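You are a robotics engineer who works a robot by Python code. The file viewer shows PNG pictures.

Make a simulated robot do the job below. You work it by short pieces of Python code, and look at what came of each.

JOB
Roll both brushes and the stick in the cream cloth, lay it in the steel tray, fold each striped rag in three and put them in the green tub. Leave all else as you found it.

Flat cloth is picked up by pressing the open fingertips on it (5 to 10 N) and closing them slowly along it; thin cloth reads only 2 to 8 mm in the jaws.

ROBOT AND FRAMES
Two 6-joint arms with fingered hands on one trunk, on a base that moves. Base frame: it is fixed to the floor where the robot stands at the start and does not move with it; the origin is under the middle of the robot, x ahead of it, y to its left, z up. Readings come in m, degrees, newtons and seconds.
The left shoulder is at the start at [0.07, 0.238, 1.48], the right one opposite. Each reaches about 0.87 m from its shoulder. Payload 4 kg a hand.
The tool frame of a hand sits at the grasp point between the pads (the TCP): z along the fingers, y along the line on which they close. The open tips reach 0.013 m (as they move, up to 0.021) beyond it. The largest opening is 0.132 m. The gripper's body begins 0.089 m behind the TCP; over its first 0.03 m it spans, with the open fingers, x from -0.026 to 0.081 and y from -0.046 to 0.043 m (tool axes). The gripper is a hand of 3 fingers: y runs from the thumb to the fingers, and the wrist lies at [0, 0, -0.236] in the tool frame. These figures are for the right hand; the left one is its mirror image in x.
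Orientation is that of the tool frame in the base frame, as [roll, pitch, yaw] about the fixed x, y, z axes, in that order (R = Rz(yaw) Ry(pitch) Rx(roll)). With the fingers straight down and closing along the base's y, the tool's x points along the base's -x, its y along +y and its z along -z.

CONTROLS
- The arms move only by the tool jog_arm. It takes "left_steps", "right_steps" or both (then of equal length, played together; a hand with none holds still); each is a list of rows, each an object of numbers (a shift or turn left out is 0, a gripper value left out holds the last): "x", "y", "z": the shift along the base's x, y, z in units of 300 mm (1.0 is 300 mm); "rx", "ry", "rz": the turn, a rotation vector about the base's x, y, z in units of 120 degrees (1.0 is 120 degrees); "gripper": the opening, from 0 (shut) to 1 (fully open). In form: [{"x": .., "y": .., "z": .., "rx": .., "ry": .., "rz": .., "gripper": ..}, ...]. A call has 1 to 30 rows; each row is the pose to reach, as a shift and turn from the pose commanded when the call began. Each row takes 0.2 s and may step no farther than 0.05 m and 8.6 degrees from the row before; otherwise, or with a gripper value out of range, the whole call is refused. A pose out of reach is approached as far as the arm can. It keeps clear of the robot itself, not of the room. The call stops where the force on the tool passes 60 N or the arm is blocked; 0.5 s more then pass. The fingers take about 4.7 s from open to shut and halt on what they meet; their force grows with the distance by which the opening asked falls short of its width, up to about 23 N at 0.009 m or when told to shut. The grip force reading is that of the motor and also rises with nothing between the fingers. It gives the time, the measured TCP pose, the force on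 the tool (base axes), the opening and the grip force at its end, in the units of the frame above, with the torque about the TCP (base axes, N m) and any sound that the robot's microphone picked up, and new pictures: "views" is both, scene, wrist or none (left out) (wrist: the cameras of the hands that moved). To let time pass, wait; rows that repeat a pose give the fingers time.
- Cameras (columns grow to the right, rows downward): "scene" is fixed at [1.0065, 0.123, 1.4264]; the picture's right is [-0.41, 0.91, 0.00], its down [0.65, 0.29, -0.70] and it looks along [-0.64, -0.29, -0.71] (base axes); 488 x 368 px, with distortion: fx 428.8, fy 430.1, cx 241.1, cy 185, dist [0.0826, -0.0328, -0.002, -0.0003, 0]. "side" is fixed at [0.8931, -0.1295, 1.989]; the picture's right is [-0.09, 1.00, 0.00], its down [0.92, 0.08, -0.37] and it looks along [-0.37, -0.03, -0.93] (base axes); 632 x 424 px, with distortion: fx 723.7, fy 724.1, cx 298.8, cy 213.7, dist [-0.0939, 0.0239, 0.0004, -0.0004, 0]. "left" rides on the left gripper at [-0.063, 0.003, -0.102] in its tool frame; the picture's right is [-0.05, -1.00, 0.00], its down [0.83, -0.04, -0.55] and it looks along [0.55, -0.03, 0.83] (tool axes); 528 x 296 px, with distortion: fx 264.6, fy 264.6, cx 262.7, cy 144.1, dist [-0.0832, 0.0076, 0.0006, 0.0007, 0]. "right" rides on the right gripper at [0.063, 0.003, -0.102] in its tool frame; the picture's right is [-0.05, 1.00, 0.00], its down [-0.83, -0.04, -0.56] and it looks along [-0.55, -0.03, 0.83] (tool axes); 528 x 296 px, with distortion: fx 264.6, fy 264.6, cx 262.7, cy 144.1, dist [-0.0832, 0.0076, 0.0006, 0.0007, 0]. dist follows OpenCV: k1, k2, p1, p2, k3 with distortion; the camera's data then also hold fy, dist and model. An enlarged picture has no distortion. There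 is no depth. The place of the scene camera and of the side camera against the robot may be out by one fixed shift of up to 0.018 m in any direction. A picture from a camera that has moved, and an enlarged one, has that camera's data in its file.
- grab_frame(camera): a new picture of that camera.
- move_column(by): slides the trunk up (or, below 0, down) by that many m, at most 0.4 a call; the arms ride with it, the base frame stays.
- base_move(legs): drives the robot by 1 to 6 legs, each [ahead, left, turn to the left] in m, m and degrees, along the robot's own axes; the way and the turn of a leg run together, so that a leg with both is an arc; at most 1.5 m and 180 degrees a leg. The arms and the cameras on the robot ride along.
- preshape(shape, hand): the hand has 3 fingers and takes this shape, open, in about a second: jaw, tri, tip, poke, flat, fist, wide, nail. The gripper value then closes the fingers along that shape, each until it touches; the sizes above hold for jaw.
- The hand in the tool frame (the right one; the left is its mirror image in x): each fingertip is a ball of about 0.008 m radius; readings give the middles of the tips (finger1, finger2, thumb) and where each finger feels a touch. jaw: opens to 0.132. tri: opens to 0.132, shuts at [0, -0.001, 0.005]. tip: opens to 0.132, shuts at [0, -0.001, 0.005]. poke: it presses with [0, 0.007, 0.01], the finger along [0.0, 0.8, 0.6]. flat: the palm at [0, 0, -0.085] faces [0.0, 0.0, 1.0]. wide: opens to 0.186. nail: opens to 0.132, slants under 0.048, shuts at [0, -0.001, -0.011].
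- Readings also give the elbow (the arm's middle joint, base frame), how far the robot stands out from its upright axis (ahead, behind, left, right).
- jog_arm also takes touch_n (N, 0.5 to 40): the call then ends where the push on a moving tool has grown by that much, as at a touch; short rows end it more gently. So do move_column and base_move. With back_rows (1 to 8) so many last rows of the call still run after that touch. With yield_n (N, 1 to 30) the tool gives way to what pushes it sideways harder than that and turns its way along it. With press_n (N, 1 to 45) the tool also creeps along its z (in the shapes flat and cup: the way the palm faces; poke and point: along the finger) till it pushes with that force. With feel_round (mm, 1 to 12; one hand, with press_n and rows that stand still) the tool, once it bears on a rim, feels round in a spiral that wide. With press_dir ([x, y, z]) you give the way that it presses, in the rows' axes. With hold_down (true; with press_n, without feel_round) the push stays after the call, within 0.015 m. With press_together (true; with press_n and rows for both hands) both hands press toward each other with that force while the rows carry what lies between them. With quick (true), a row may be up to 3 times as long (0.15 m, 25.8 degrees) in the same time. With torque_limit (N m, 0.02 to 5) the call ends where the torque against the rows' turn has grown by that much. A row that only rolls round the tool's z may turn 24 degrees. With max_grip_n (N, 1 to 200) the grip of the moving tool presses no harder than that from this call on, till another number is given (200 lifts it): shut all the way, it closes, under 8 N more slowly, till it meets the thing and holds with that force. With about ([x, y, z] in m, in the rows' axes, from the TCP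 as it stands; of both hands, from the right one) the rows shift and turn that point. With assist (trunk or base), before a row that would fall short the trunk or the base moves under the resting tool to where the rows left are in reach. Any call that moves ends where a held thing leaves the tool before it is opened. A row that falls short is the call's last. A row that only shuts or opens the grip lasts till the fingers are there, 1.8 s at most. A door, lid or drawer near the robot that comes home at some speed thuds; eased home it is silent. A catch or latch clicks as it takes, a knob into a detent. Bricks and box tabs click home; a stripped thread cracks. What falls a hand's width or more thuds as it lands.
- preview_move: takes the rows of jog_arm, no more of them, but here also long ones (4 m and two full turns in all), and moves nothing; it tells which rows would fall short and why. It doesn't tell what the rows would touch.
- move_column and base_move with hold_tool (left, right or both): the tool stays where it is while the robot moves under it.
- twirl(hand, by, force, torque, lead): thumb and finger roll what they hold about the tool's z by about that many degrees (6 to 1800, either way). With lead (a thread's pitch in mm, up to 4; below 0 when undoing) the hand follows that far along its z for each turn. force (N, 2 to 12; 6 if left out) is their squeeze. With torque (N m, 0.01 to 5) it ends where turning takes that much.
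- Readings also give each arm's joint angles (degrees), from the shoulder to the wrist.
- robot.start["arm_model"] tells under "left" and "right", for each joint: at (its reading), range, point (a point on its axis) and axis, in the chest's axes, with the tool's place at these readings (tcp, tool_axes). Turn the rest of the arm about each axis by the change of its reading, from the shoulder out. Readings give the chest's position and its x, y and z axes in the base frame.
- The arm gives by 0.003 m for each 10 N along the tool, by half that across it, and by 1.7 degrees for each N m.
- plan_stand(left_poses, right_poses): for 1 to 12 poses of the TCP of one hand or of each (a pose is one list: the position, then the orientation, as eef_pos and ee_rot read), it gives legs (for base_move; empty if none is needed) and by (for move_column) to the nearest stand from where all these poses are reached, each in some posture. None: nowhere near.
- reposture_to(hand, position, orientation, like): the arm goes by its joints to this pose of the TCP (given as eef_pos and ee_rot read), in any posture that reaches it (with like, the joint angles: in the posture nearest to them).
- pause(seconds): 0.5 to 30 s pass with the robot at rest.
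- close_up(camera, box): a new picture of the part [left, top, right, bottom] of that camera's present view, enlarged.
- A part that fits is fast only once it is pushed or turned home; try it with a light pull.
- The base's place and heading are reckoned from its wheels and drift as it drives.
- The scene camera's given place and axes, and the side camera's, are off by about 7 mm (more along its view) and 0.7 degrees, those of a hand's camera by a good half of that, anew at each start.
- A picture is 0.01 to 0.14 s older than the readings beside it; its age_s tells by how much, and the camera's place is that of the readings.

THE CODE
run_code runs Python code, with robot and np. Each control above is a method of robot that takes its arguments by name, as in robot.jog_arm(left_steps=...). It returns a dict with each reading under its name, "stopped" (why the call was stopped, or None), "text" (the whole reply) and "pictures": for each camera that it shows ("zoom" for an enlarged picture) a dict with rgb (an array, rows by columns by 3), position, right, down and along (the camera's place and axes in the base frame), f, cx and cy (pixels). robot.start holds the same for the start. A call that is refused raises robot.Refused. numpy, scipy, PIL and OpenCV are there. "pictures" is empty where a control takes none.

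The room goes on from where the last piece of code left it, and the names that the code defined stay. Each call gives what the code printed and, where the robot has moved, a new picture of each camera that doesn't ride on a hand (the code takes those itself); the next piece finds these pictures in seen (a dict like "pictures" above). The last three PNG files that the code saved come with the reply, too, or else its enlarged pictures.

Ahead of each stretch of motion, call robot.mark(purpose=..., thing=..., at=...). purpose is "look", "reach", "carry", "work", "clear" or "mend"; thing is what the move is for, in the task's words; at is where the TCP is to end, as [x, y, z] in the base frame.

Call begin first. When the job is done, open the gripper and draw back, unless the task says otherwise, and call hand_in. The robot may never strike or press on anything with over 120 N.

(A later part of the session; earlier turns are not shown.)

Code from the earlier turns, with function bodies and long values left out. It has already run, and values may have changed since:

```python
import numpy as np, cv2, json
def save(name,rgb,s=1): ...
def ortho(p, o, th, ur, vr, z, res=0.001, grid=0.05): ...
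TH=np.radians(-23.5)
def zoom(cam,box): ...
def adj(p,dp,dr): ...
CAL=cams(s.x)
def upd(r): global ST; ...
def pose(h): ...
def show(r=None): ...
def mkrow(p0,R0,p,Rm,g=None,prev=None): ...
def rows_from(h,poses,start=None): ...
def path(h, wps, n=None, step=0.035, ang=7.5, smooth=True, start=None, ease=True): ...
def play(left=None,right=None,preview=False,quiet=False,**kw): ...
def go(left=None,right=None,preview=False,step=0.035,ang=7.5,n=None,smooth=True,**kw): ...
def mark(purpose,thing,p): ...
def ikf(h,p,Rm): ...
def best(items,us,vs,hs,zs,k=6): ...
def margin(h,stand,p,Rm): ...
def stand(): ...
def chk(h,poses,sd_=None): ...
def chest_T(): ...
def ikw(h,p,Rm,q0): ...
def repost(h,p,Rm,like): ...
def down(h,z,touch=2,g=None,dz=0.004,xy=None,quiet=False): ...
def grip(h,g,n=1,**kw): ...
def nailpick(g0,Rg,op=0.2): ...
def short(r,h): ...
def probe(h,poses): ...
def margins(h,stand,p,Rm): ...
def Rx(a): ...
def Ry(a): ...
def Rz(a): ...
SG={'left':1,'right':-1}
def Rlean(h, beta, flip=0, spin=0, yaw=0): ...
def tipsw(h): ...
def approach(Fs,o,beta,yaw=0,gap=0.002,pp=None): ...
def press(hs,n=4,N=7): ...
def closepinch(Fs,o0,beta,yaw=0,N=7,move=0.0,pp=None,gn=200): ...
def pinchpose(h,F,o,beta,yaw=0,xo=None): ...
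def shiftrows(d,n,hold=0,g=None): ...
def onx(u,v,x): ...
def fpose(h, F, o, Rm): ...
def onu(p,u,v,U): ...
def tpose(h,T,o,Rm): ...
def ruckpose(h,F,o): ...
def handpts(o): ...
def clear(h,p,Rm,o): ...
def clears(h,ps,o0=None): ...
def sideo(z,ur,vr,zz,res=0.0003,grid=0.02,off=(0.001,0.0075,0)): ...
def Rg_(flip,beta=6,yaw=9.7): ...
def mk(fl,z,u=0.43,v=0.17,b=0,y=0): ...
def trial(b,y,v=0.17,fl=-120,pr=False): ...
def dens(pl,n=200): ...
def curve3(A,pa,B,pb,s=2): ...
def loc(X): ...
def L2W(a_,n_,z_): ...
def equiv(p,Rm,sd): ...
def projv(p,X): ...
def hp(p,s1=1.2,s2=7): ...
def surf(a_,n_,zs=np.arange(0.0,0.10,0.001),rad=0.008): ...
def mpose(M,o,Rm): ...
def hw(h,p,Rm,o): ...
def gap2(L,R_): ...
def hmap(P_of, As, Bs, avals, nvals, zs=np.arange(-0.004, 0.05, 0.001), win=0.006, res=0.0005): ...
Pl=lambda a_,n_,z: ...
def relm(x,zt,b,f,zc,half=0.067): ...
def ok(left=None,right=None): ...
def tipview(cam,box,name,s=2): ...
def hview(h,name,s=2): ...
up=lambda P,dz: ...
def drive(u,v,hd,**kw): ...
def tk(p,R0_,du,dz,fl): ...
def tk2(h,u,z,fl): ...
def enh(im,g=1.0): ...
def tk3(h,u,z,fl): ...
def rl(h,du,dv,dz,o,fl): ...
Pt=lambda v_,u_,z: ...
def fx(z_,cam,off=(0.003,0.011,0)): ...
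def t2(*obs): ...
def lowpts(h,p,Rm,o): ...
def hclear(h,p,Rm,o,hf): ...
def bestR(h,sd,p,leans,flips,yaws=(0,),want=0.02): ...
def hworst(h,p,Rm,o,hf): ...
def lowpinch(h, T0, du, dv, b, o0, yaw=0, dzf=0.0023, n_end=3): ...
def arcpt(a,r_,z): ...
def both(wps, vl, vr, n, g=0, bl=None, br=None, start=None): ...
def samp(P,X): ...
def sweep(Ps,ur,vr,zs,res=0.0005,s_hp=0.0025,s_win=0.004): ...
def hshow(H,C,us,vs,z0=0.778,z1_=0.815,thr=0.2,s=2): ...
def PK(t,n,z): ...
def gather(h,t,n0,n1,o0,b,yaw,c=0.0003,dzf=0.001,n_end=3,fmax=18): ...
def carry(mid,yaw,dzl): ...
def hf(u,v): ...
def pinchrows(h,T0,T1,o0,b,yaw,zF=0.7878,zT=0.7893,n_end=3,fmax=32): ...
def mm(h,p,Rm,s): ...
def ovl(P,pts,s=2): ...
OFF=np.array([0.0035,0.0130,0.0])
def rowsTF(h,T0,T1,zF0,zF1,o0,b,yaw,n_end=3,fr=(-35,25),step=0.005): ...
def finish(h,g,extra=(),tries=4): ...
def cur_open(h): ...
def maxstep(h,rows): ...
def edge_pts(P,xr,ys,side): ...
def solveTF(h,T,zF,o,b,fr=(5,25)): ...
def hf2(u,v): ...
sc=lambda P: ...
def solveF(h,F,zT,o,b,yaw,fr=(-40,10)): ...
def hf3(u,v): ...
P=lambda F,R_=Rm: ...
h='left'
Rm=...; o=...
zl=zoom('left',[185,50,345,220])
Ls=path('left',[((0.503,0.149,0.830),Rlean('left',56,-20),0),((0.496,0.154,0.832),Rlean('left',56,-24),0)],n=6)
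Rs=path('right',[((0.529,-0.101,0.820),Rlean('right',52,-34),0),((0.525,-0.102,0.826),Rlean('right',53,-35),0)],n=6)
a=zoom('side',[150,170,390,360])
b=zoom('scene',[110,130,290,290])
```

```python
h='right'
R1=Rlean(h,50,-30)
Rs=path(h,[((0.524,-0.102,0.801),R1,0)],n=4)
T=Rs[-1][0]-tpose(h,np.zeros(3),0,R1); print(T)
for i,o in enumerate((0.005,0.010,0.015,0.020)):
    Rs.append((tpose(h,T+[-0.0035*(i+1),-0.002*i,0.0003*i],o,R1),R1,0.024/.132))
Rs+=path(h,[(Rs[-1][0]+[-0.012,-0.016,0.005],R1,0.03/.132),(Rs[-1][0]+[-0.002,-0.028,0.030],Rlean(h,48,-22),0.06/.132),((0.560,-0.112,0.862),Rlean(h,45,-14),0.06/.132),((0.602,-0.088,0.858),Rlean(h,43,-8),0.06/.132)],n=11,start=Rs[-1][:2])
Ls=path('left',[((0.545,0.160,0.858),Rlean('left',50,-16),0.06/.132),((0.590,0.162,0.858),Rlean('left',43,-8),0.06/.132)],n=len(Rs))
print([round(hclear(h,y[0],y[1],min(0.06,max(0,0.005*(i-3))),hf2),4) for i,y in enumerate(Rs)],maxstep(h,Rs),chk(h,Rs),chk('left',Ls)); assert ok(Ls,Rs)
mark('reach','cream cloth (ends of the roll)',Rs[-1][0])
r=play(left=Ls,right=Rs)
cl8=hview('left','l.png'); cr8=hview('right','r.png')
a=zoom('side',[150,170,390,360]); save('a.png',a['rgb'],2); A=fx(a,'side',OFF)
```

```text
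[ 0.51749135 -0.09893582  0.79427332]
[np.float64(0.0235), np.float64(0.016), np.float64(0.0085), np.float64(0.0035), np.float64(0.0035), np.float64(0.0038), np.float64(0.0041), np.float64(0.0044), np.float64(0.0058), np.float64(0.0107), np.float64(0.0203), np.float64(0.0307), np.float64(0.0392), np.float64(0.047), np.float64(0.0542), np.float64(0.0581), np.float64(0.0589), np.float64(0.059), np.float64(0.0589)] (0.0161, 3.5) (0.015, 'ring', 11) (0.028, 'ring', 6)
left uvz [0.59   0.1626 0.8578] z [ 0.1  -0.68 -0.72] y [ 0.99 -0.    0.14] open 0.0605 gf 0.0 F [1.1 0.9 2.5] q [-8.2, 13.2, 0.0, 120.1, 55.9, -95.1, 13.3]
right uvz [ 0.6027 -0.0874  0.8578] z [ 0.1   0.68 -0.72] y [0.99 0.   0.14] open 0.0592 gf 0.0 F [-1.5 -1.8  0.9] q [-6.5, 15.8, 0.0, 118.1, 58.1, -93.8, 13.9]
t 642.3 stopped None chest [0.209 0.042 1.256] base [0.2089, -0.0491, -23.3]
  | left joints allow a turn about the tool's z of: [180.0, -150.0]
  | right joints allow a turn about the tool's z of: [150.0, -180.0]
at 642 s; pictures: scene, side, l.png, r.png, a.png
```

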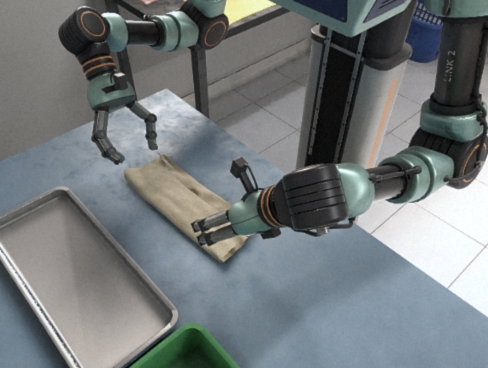

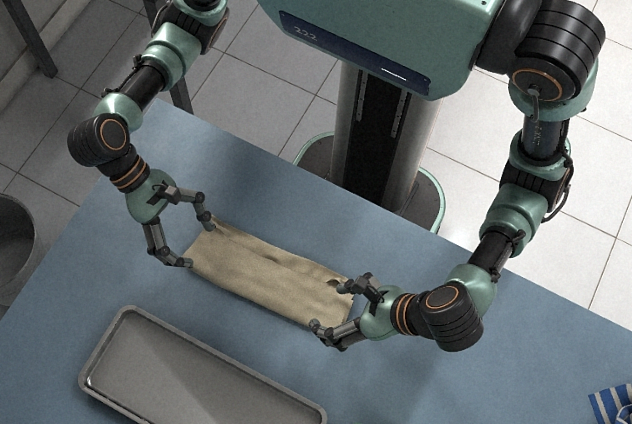

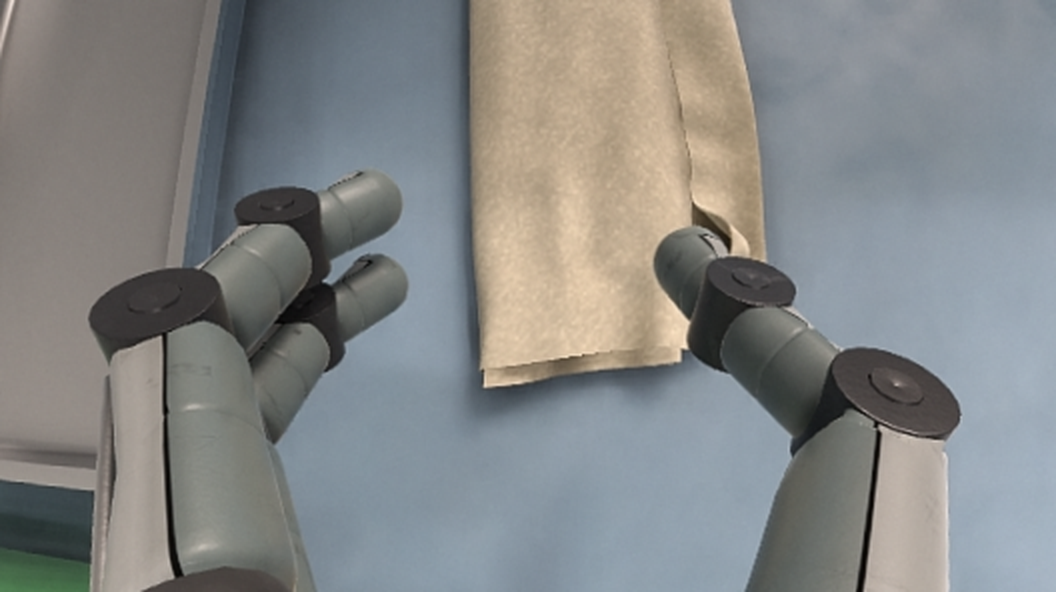

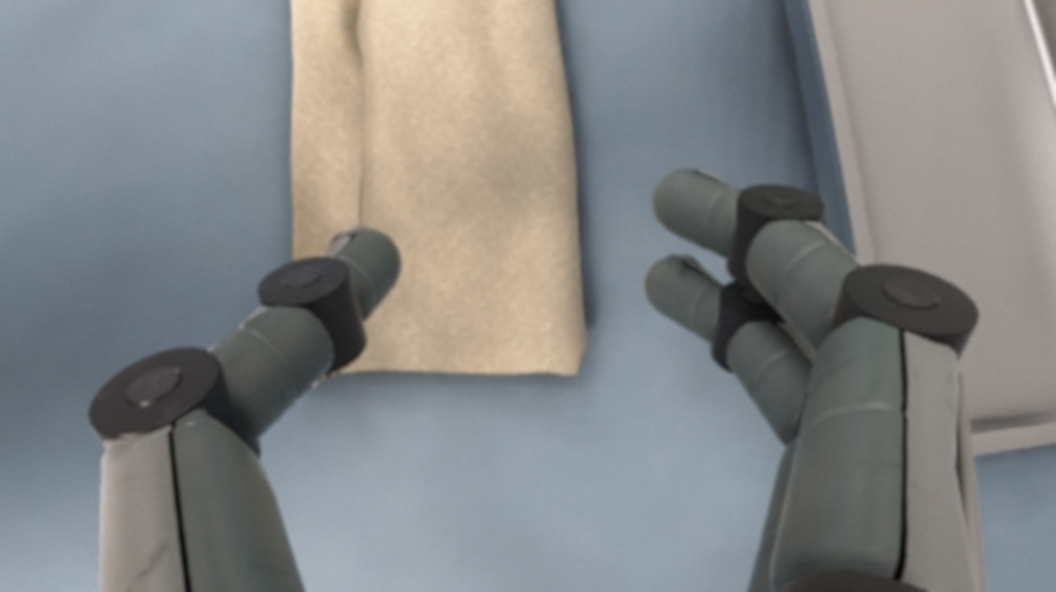

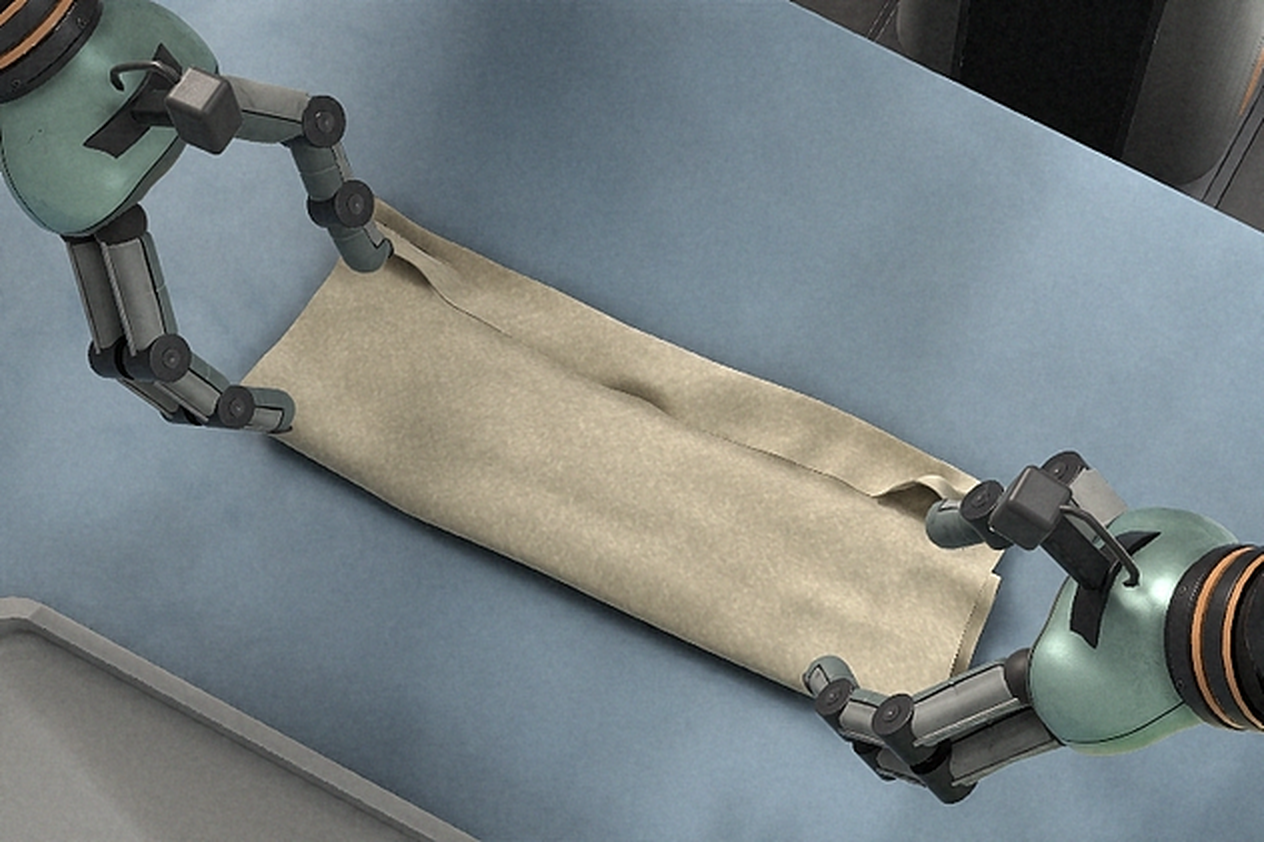

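```python
C8=adj(cl8,*CAL['left'])
save('o.png',np.hstack([ortho(C8,[0,0],TH,(0.50,0.66),(0.08,0.21),0.79,0.00025,0.02),ortho(cr8,[0,0],TH,(0.50,0.66),(-0.135,-0.005),0.79,0.00025,0.02)]),1)
zl=zoom('left',[225,130,365,215]); save('zl.png',enh(zl['rgb']),2)
zr=zoom('right',[150,130,310,215]); save('zr.png',enh(zr['rgb']),2)
```

```text
at 642 s; pictures: o.png, zl.png, zr.png
```

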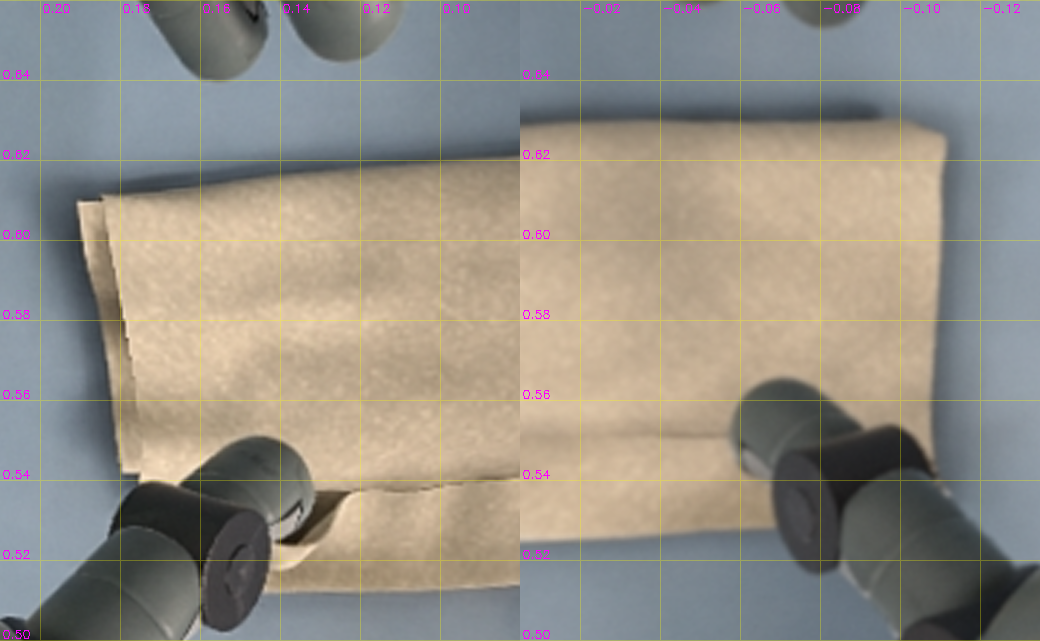

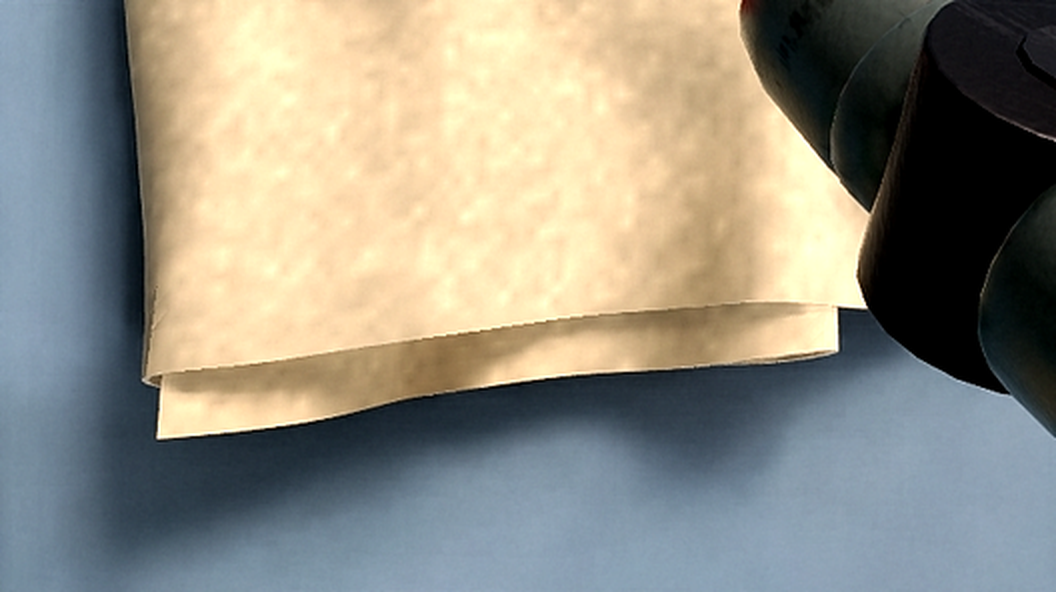

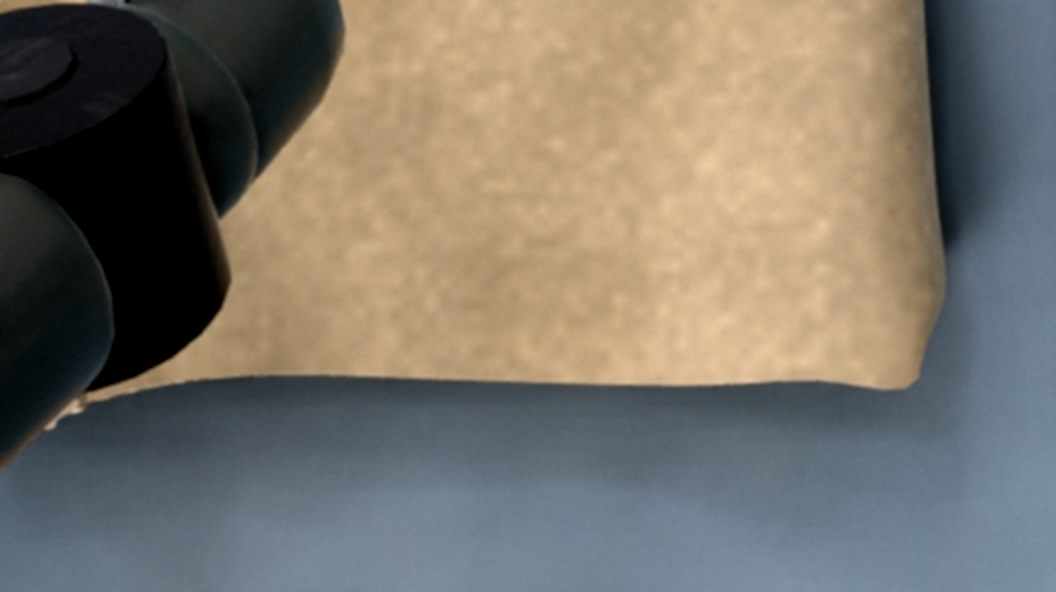

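```python
def solveT(h,T,zF,o,b,yaw,fr=(-35,20)):
    oe=max(o,0.003); best_=None
    for f in np.arange(fr[0],fr[1]+.01,0.25):
        Rm=Rz(yaw)@Rlean(h,b,f); p=tpose(h,T,oe,Rm); F=p-fpose(h,np.zeros(3),oe,Rm); e=abs(F[2]-zF)
        if best_ is None or e<best_[0]: best_=(e,f,p,Rm,F)
    return (best_[2],best_[3],o/.132),best_[4],best_[1]
TT={'left':np.array([0.558,0.146,0.7930]),'right':np.array([0.574,-0.079,0.7930])}; YW={'left':5,'right':0}
rows={}
for h in TT:
    x,F,f=solveT(h,TT[h],0.7908,0.054,40,YW[h]); print(h,F.round(4),f,hclear(h,x[0],x[1],0.054,hf2),mm(h,x[0],x[1],stand()))
    rows[h]=path(h,[(x[0]+[0,0,0.018],x[1],x[2])],n=4)+[(x[0]+[0,0,d],x[1],x[2]) for d in (0.010,0.005,0.002,0.0,0.0)]
    print(maxstep(h,rows[h]),chk(h,rows[h]))
assert ok(rows['left'],rows['right'])
r=play(left=rows['left'],right=rows['right'])
cl8=hview('left','l.png'); cr8=hview('right','r.png'); print(tipsw('left').round(4),tipsw('right').round(4))
```

```text
left [0.6285 0.1607 0.7907] -5.0 0.001240829017120415   61r
(0.0127, 2.36) (0.045, 'ring', 0)
right [ 0.6455 -0.0875  0.7907] -5.0 0.001240829017120415   74r
(0.0125, 1.44) (0.049, 'ring', 0)
left uvz [0.5939 0.1508 0.799 ] z [ 0.12 -0.63 -0.77] y [0.99 0.09 0.09] open 0.0539 gf 0.2 F [0.9 0.7 2.6] q [-10.0, 5.0, 0.0, 113.5, 43.9, -92.2, 10.6]
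right uvz [ 0.6092 -0.082   0.7994] z [ 0.07  0.64 -0.76] y [ 1.   -0.    0.09] open 0.0546 gf 0.0 F [-0.9 -1.4  0.9] q [-5.5, 9.2, 0.0, 108.6, 49.2, -93.7, 7.3]
t 644.5 stopped None chest [0.209 0.041 1.256] base [0.2089, -0.0491, -23.3]
  | left joints allow a turn about the tool's z of: [180.0, -160.0]
  | right joints allow a turn about the tool's z of: [160.0, -180.0]
[[0.6291 0.142  0.8052]
 [0.6286 0.1605 0.7903]
 [0.559  0.1448 0.7925]] [[ 0.644  -0.0699  0.8066]
 [ 0.645  -0.0876  0.7907]
 [ 0.5734 -0.0794  0.7927]]
at 645 s; pictures: scene, side, l.png, r.png
```

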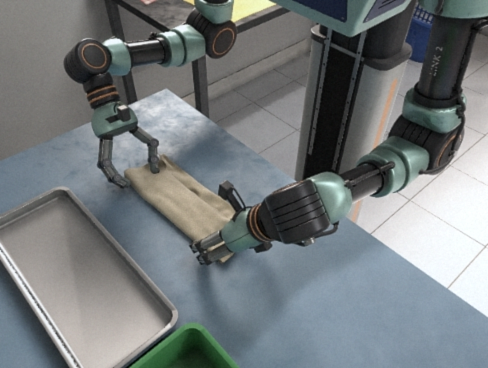

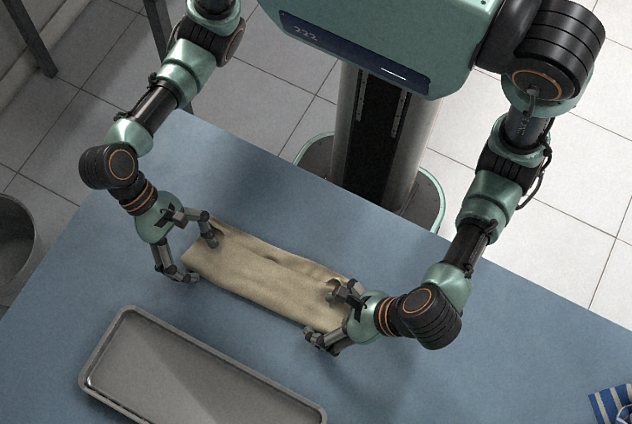

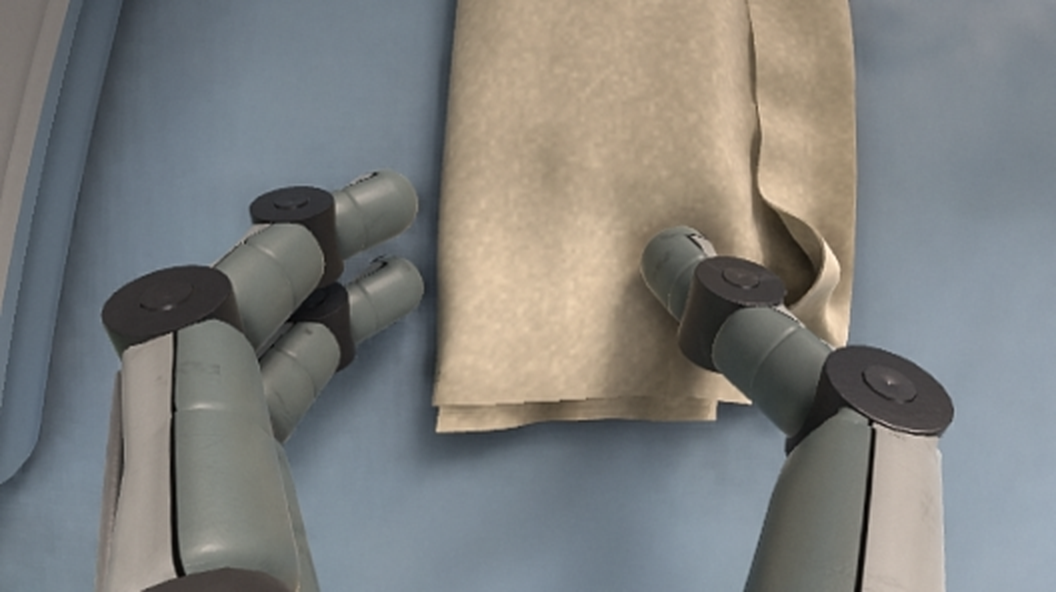

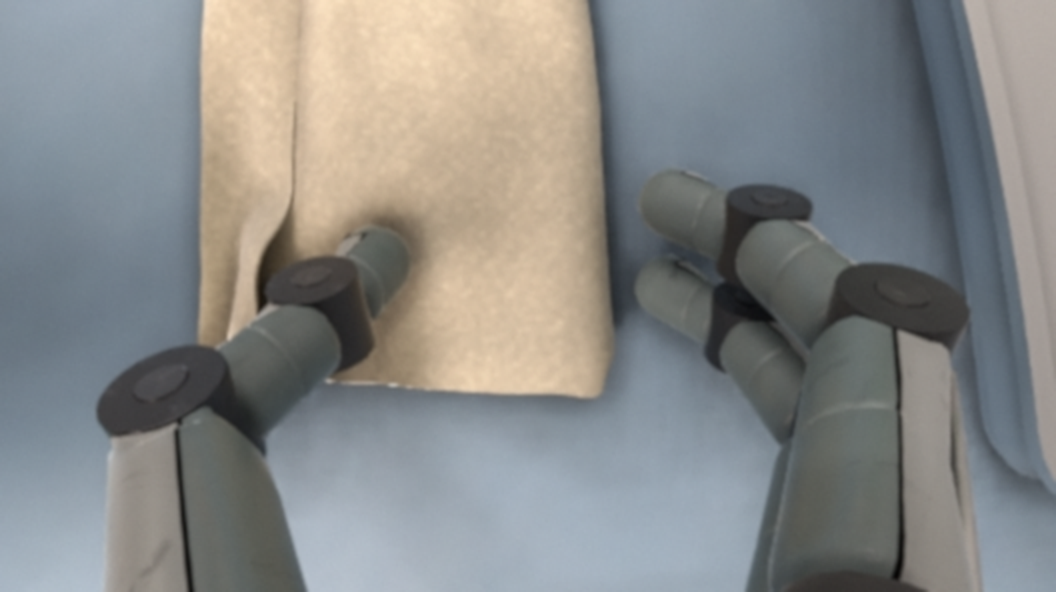

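```python
rows={}
for h in TT:
    rr=[]
    for zT,o in [(0.7912,0.054),(0.7898,0.054),(0.7898,0.0495),(0.7898,0.045),(0.7898,0.0405),(0.7898,0.036),(0.7898,0.0315),(0.7898,0.027),(0.7898,0.0225)]:
        x,F,f=solveT(h,np.r_[TT[h][:2],zT],0.7898,o,40,YW[h]); rr.append(x)
    rows[h]=rr; print(h,F.round(4),f,[round(hclear(h,y[0],y[1],y[2]*.132,hf2)*1000,1) for y in rr],maxstep(h,rr),chk(h,rr))
assert ok(rows['left'],rows['right'])
r=play(left=rows['left'],right=rows['right'])
cl8=hview('left','l.png'); cr8=hview('right','r.png'); print(tipsw('left').round(4),tipsw('right').round(4))
b=zoom('scene',[110,130,290,290]); save('b.png',b['rgb'],2)
```

```text
left [0.5975 0.158  0.7897] -12.0 [np.float64(0.4), np.float64(-1.0), np.float64(-1.0), np.float64(-1.0), np.float64(-1.0), np.float64(-1.0), np.float64(-1.0), np.float64(-1.0), np.float64(-1.0)] (0.0023, 1.0) (0.048, 'ring', 8)
right [ 0.6144 -0.0875  0.7897] -12.0 [np.float64(0.4), np.float64(-1.0), np.float64(-1.0), np.float64(-1.0), np.float64(-1.0), np.float64(-1.0), np.float64(-1.0), np.float64(-1.0), np.float64(-1.0)] (0.0023, 1.0) (0.058, 'ring', 8)
left uvz [0.5768 0.1505 0.7974] z [ 0.22 -0.63 -0.75] y [0.97 0.09 0.21] open 0.0198 gf 1.4 F [1.3 1.  3.4] q [-17.4, 5.2, 0.0, 118.7, 43.2, -84.5, 5.0]
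right uvz [ 0.5934 -0.0819  0.7969] z [ 0.16  0.64 -0.75] y [0.98 0.   0.2 ] open 0.0217 gf 3.3 F [-0.8 -1.7  3.1] q [-12.1, 10.0, 0.0, 114.0, 48.7, -87.1, 3.0]
t 646.8 stopped None chest [0.208 0.041 1.256] base [0.2089, -0.0491, -23.3]
  | left_touch: [-, [0.0157, 0.0139, 0.0136], [0.0047, -0.018, 0.013]]
  | right_touch: [-, [-0.0159, 0.015, 0.013], -]
  | left joints allow a turn about the tool's z of: [170.0, -160.0]
  | right joints allow a turn about the tool's z of: [170.0, -170.0]
[[0.5919 0.1396 0.8051]
 [0.5944 0.1592 0.7902]
 [0.562  0.1467 0.7915]] [[ 0.6082 -0.0703  0.8042]
 [ 0.6115 -0.0888  0.7899]
 [ 0.5782 -0.0804  0.7926]]
at 647 s; pictures: scene, side, l.png, r.png, b.png
```

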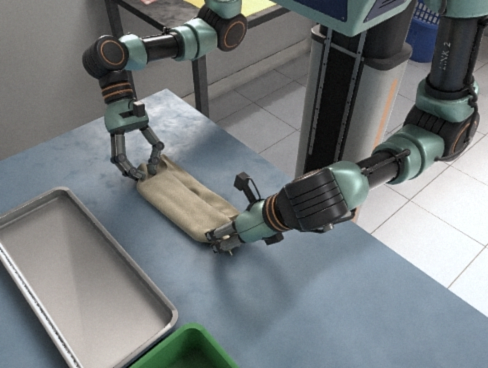

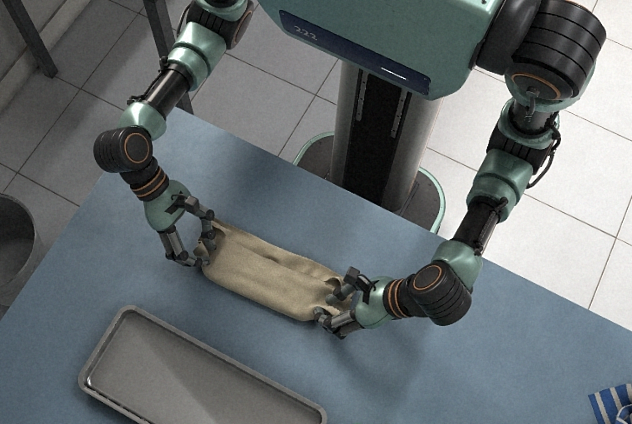

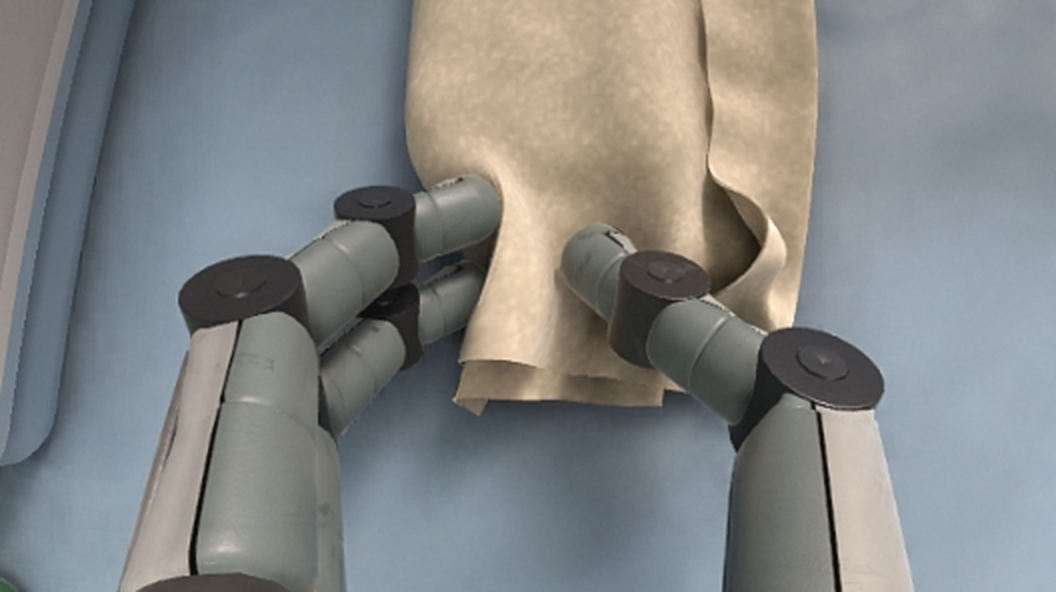

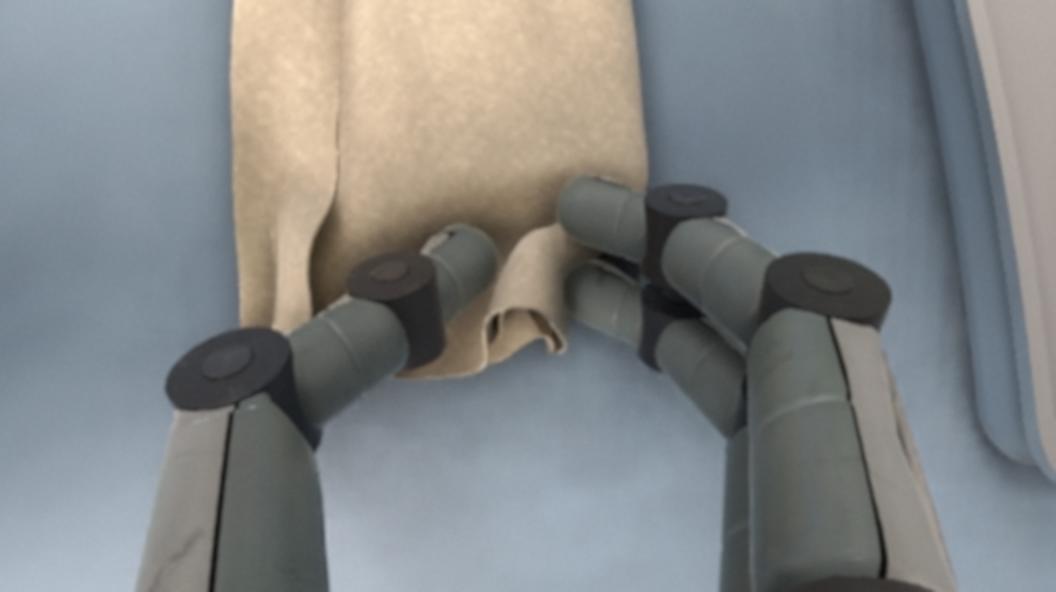

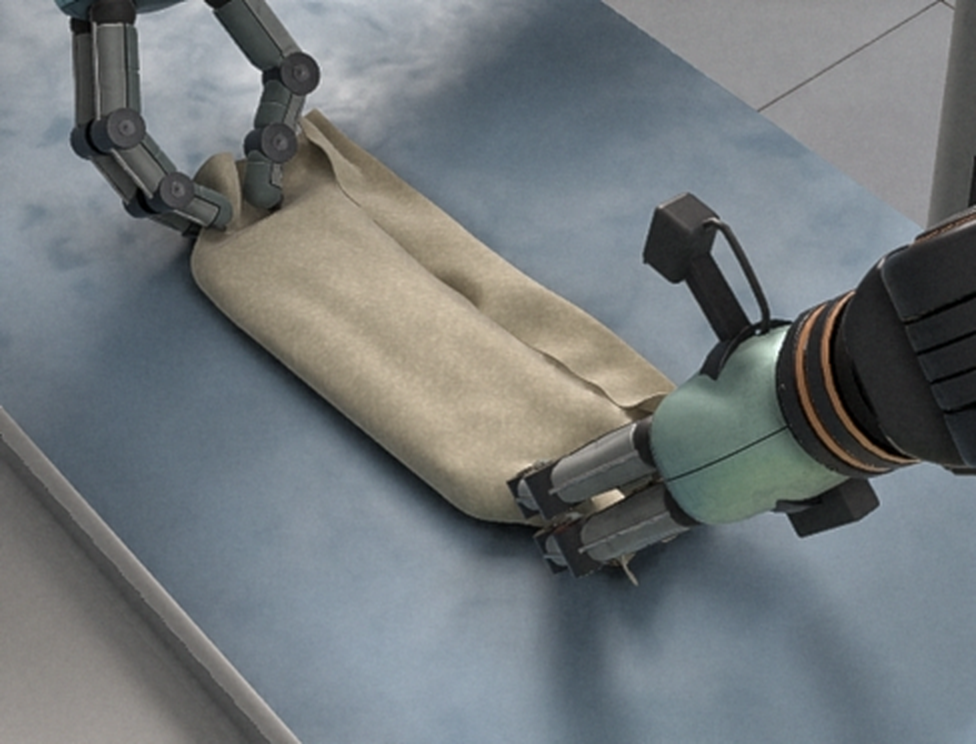

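```python
zl=zoom('left',[205,110,345,220]); save('zl.png',enh(zl['rgb']),2)
zr=zoom('right',[190,95,310,200]); save('zr.png',enh(zr['rgb']),2)
a=zoom('side',[175,205,245,275]); save('a.png',a['rgb'],2)
```

```text
at 647 s; pictures: zl.png, zr.png, a.png
```

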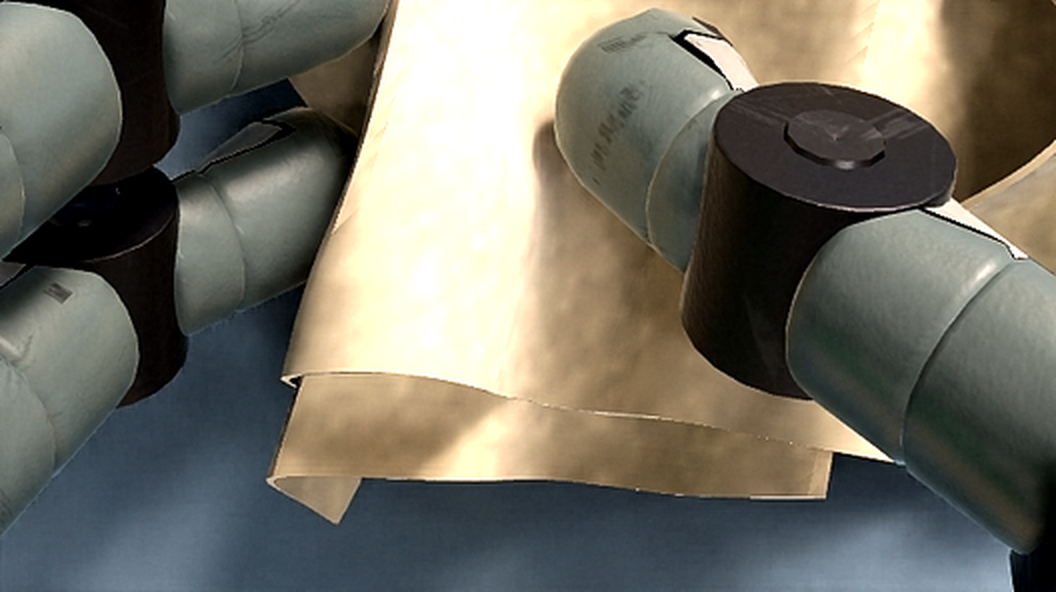

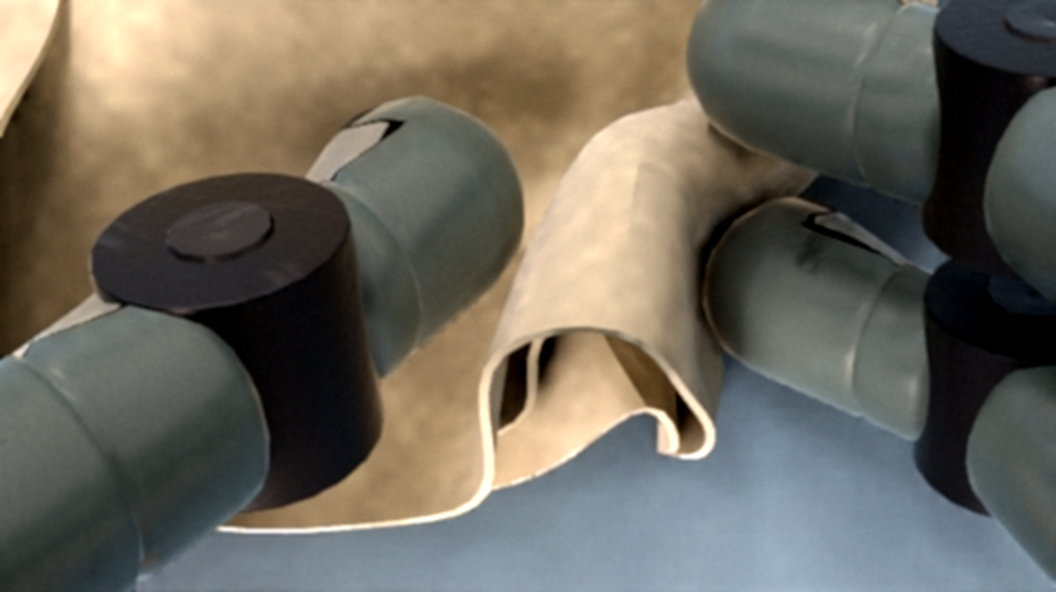

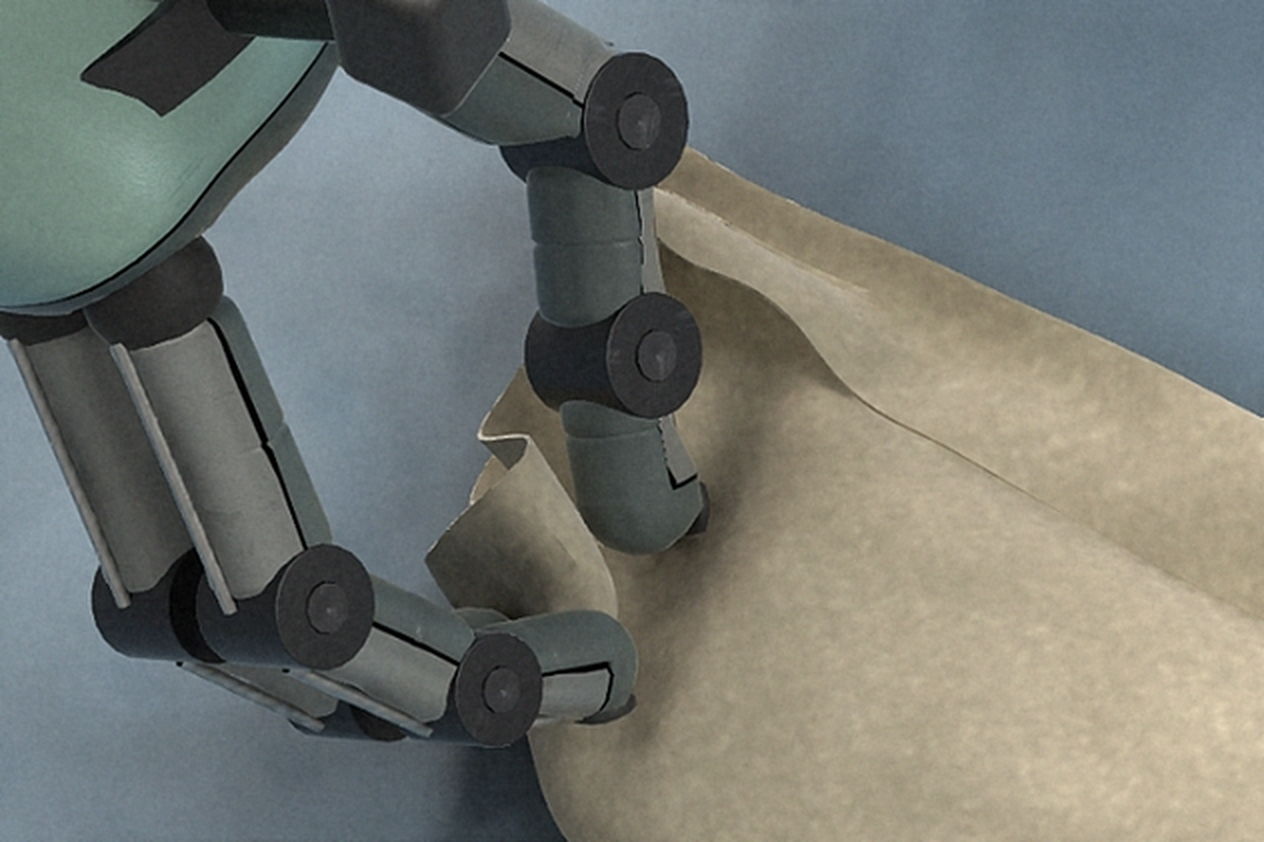

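```python
rows={}
for h in TT:
    rr=[]
    for i,o in enumerate([0.017,0.012,0.007,0.002,0,0,0,0]):
        T=np.r_[TT[h][:2]+[0.0008*min(i,3),0],0.7898]
        x,F,f=solveT(h,T,0.7896,max(o,0.006),40,YW[h],fr=(-19,0)); rr.append((x[0],x[1],o/.132))
    rows[h]=rr; print(h,F.round(4),f,maxstep(h,rr),chk(h,rr))
assert ok(rows['left'],rows['right'])
r=play(left=rows['left'],right=rows['right'])
zl=zoom('left',[205,90,345,220]); save('zl.png',enh(zl['rgb']),2)
zr=zoom('right',[190,85,330,210]); save('zr.png',enh(zr['rgb']),2)
b=zoom('scene',[110,130,290,290]); save('b.png',b['rgb'],2); print(tipsw('left').round(4),tipsw('right').round(4))
```

```text
left [0.5841 0.1567 0.7893] -19.0 (0.0029, 3.0) (0.041, 'ring', 2)
right [ 0.6009 -0.0875  0.7893] -19.0 (0.0031, 3.0) (0.049, 'ring', 2)
left uvz [0.5703 0.1492 0.7972] z [ 0.3  -0.62 -0.72] y [0.94 0.08 0.33] open 0.0056 gf 13.2 F [2.3 0.9 5.2] q [-22.3, 4.9, 0.0, 121.3, 43.0, -77.7, -1.0]
right uvz [ 0.5859 -0.0818  0.7973] z [ 0.25  0.64 -0.72] y [ 0.95 -0.    0.33] open 0.0031 gf 15.1 F [-1.5 -1.3  3.5] q [-17.6, 11.1, 0.0, 117.2, 49.7, -79.1, -2.2]
t 649.3 stopped None chest [0.207 0.041 1.256] base [0.2089, -0.0491, -23.3]
  | left_touch: [-, [0.0157, 0.0057, 0.0129], -]
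  | right_touch: [-, [-0.0156, 0.0061, 0.0127], -]
  | left joints allow a turn about the tool's z of: [170.0, -170.0]
  | right joints allow a turn about the tool's z of: [170.0, -170.0]
[[0.5749 0.1383 0.804 ]
 [0.5806 0.1567 0.7892]
 [0.5641 0.1475 0.7931]] [[ 0.5862 -0.0718  0.8037]
 [ 0.5967 -0.0884  0.7897]
 [ 0.5813 -0.0818  0.7949]]
at 649 s; pictures: scene, side, zl.png, zr.png, b.png
```

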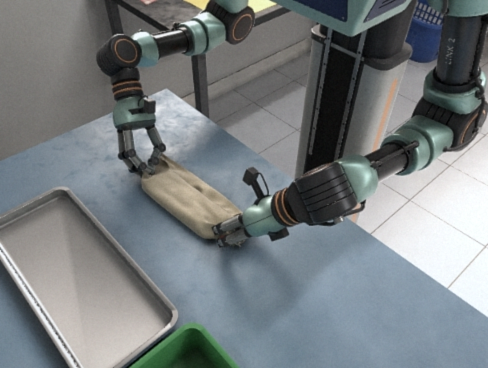

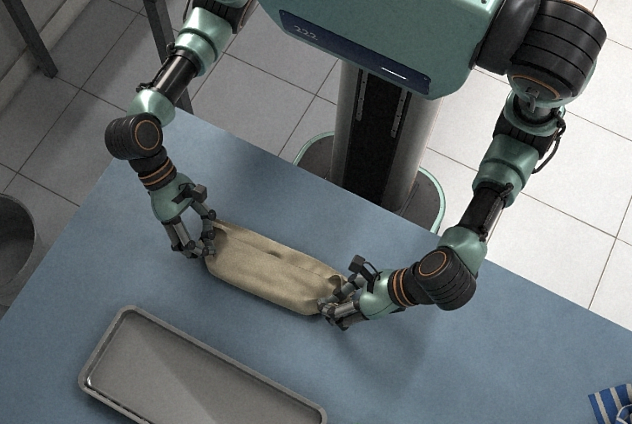

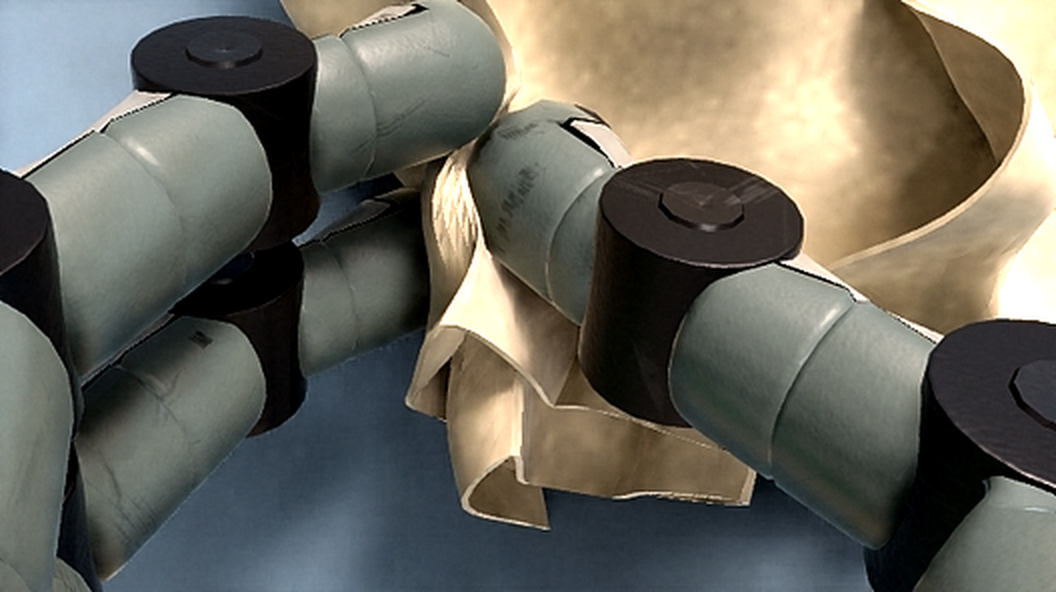

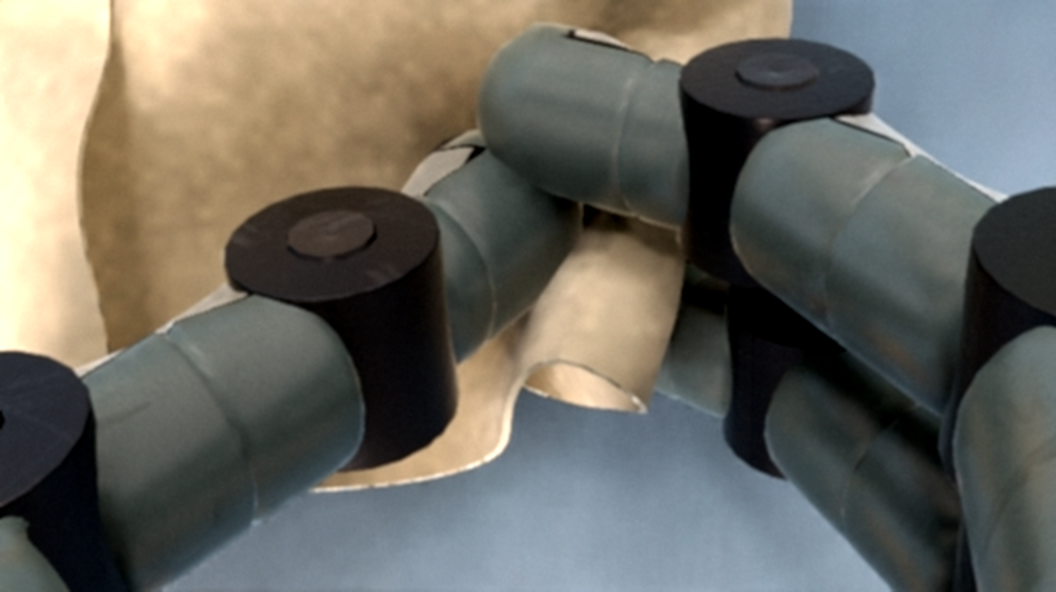

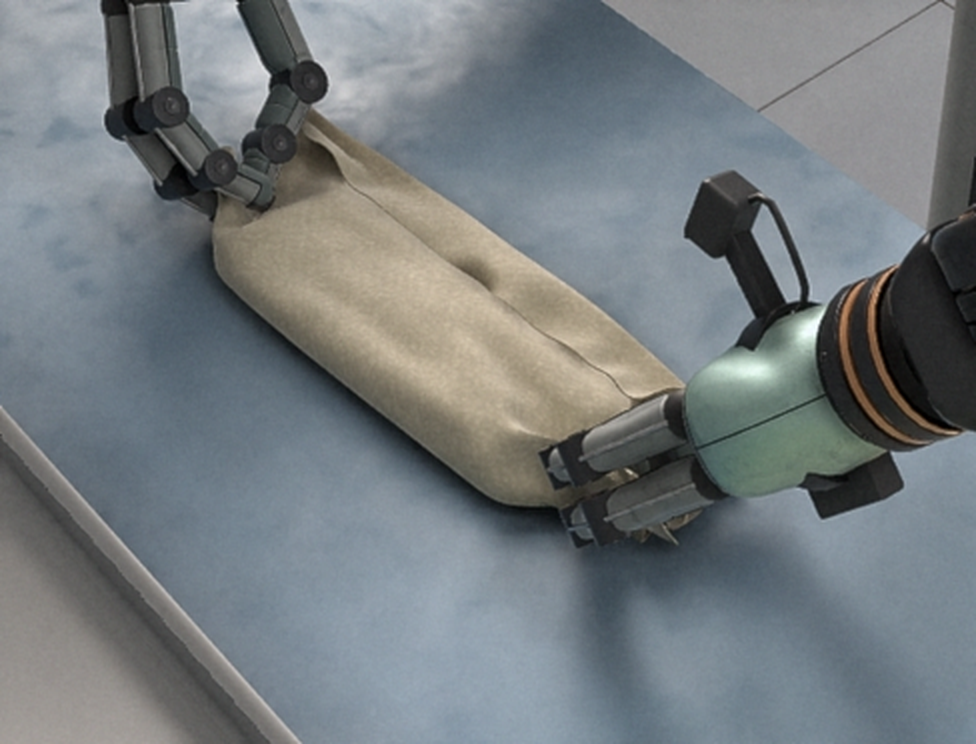

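```python
rows={}
for h in TT:
    p,Rm=pose(h); s_=SG[h]
    rows[h]=path(h,[(p+[0.003,0,0.004],Rm,0),(p+[0.012,-s_*0.002,0.018],Rz(YW[h])@Rlean(h,40,-16),0),(p+[0.016,-s_*0.004,0.042],Rz(YW[h])@Rlean(h,40,-14),0)],n=10)
print(SG,maxstep('left',rows['left']),chk('left',rows['left'])); assert ok(rows['left'],rows['right'])
mark('carry','cream cloth roll',rows['left'][-1][0])
r=play(left=rows['left'],right=rows['right'])
zl=zoom('left',[185,50,385,230]); save('zl.png',enh(zl['rgb']),2)
zr=zoom('right',[150,50,350,230]); save('zr.png',enh(zr['rgb']),2)
b=zoom('scene',[110,130,290,290]); save('b.png',b['rgb'],2)
```

```text
{'left': 1, 'right': -1} (0.0051, 0.91) (0.035, 'ring', 9)
left uvz [0.5866 0.1457 0.8383] z [ 0.24 -0.63 -0.74] y [0.97 0.08 0.24] open 0.0015 gf 6.8 F [1.3 0.5 2. ] q [-15.2, 4.6, 0.0, 124.2, 42.8, -89.3, 8.7]
right uvz [ 0.6025 -0.0774  0.8383] z [ 0.19  0.64 -0.74] y [ 0.97 -0.    0.24] open 0.0 gf 6.9 F [-1.3 -1.1 -0.1] q [-10.5, 10.4, 0.0, 119.8, 49.1, -90.2, 7.3]
t 651.9 stopped None chest [0.208 0.041 1.256] base [0.2089, -0.0491, -23.3]
  | left joints allow a turn about the tool's z of: [180.0, -160.0]
  | right joints allow a turn about the tool's z of: [160.0, -180.0]
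at 652 s; pictures: scene, side, zl.png, zr.png, b.png
```

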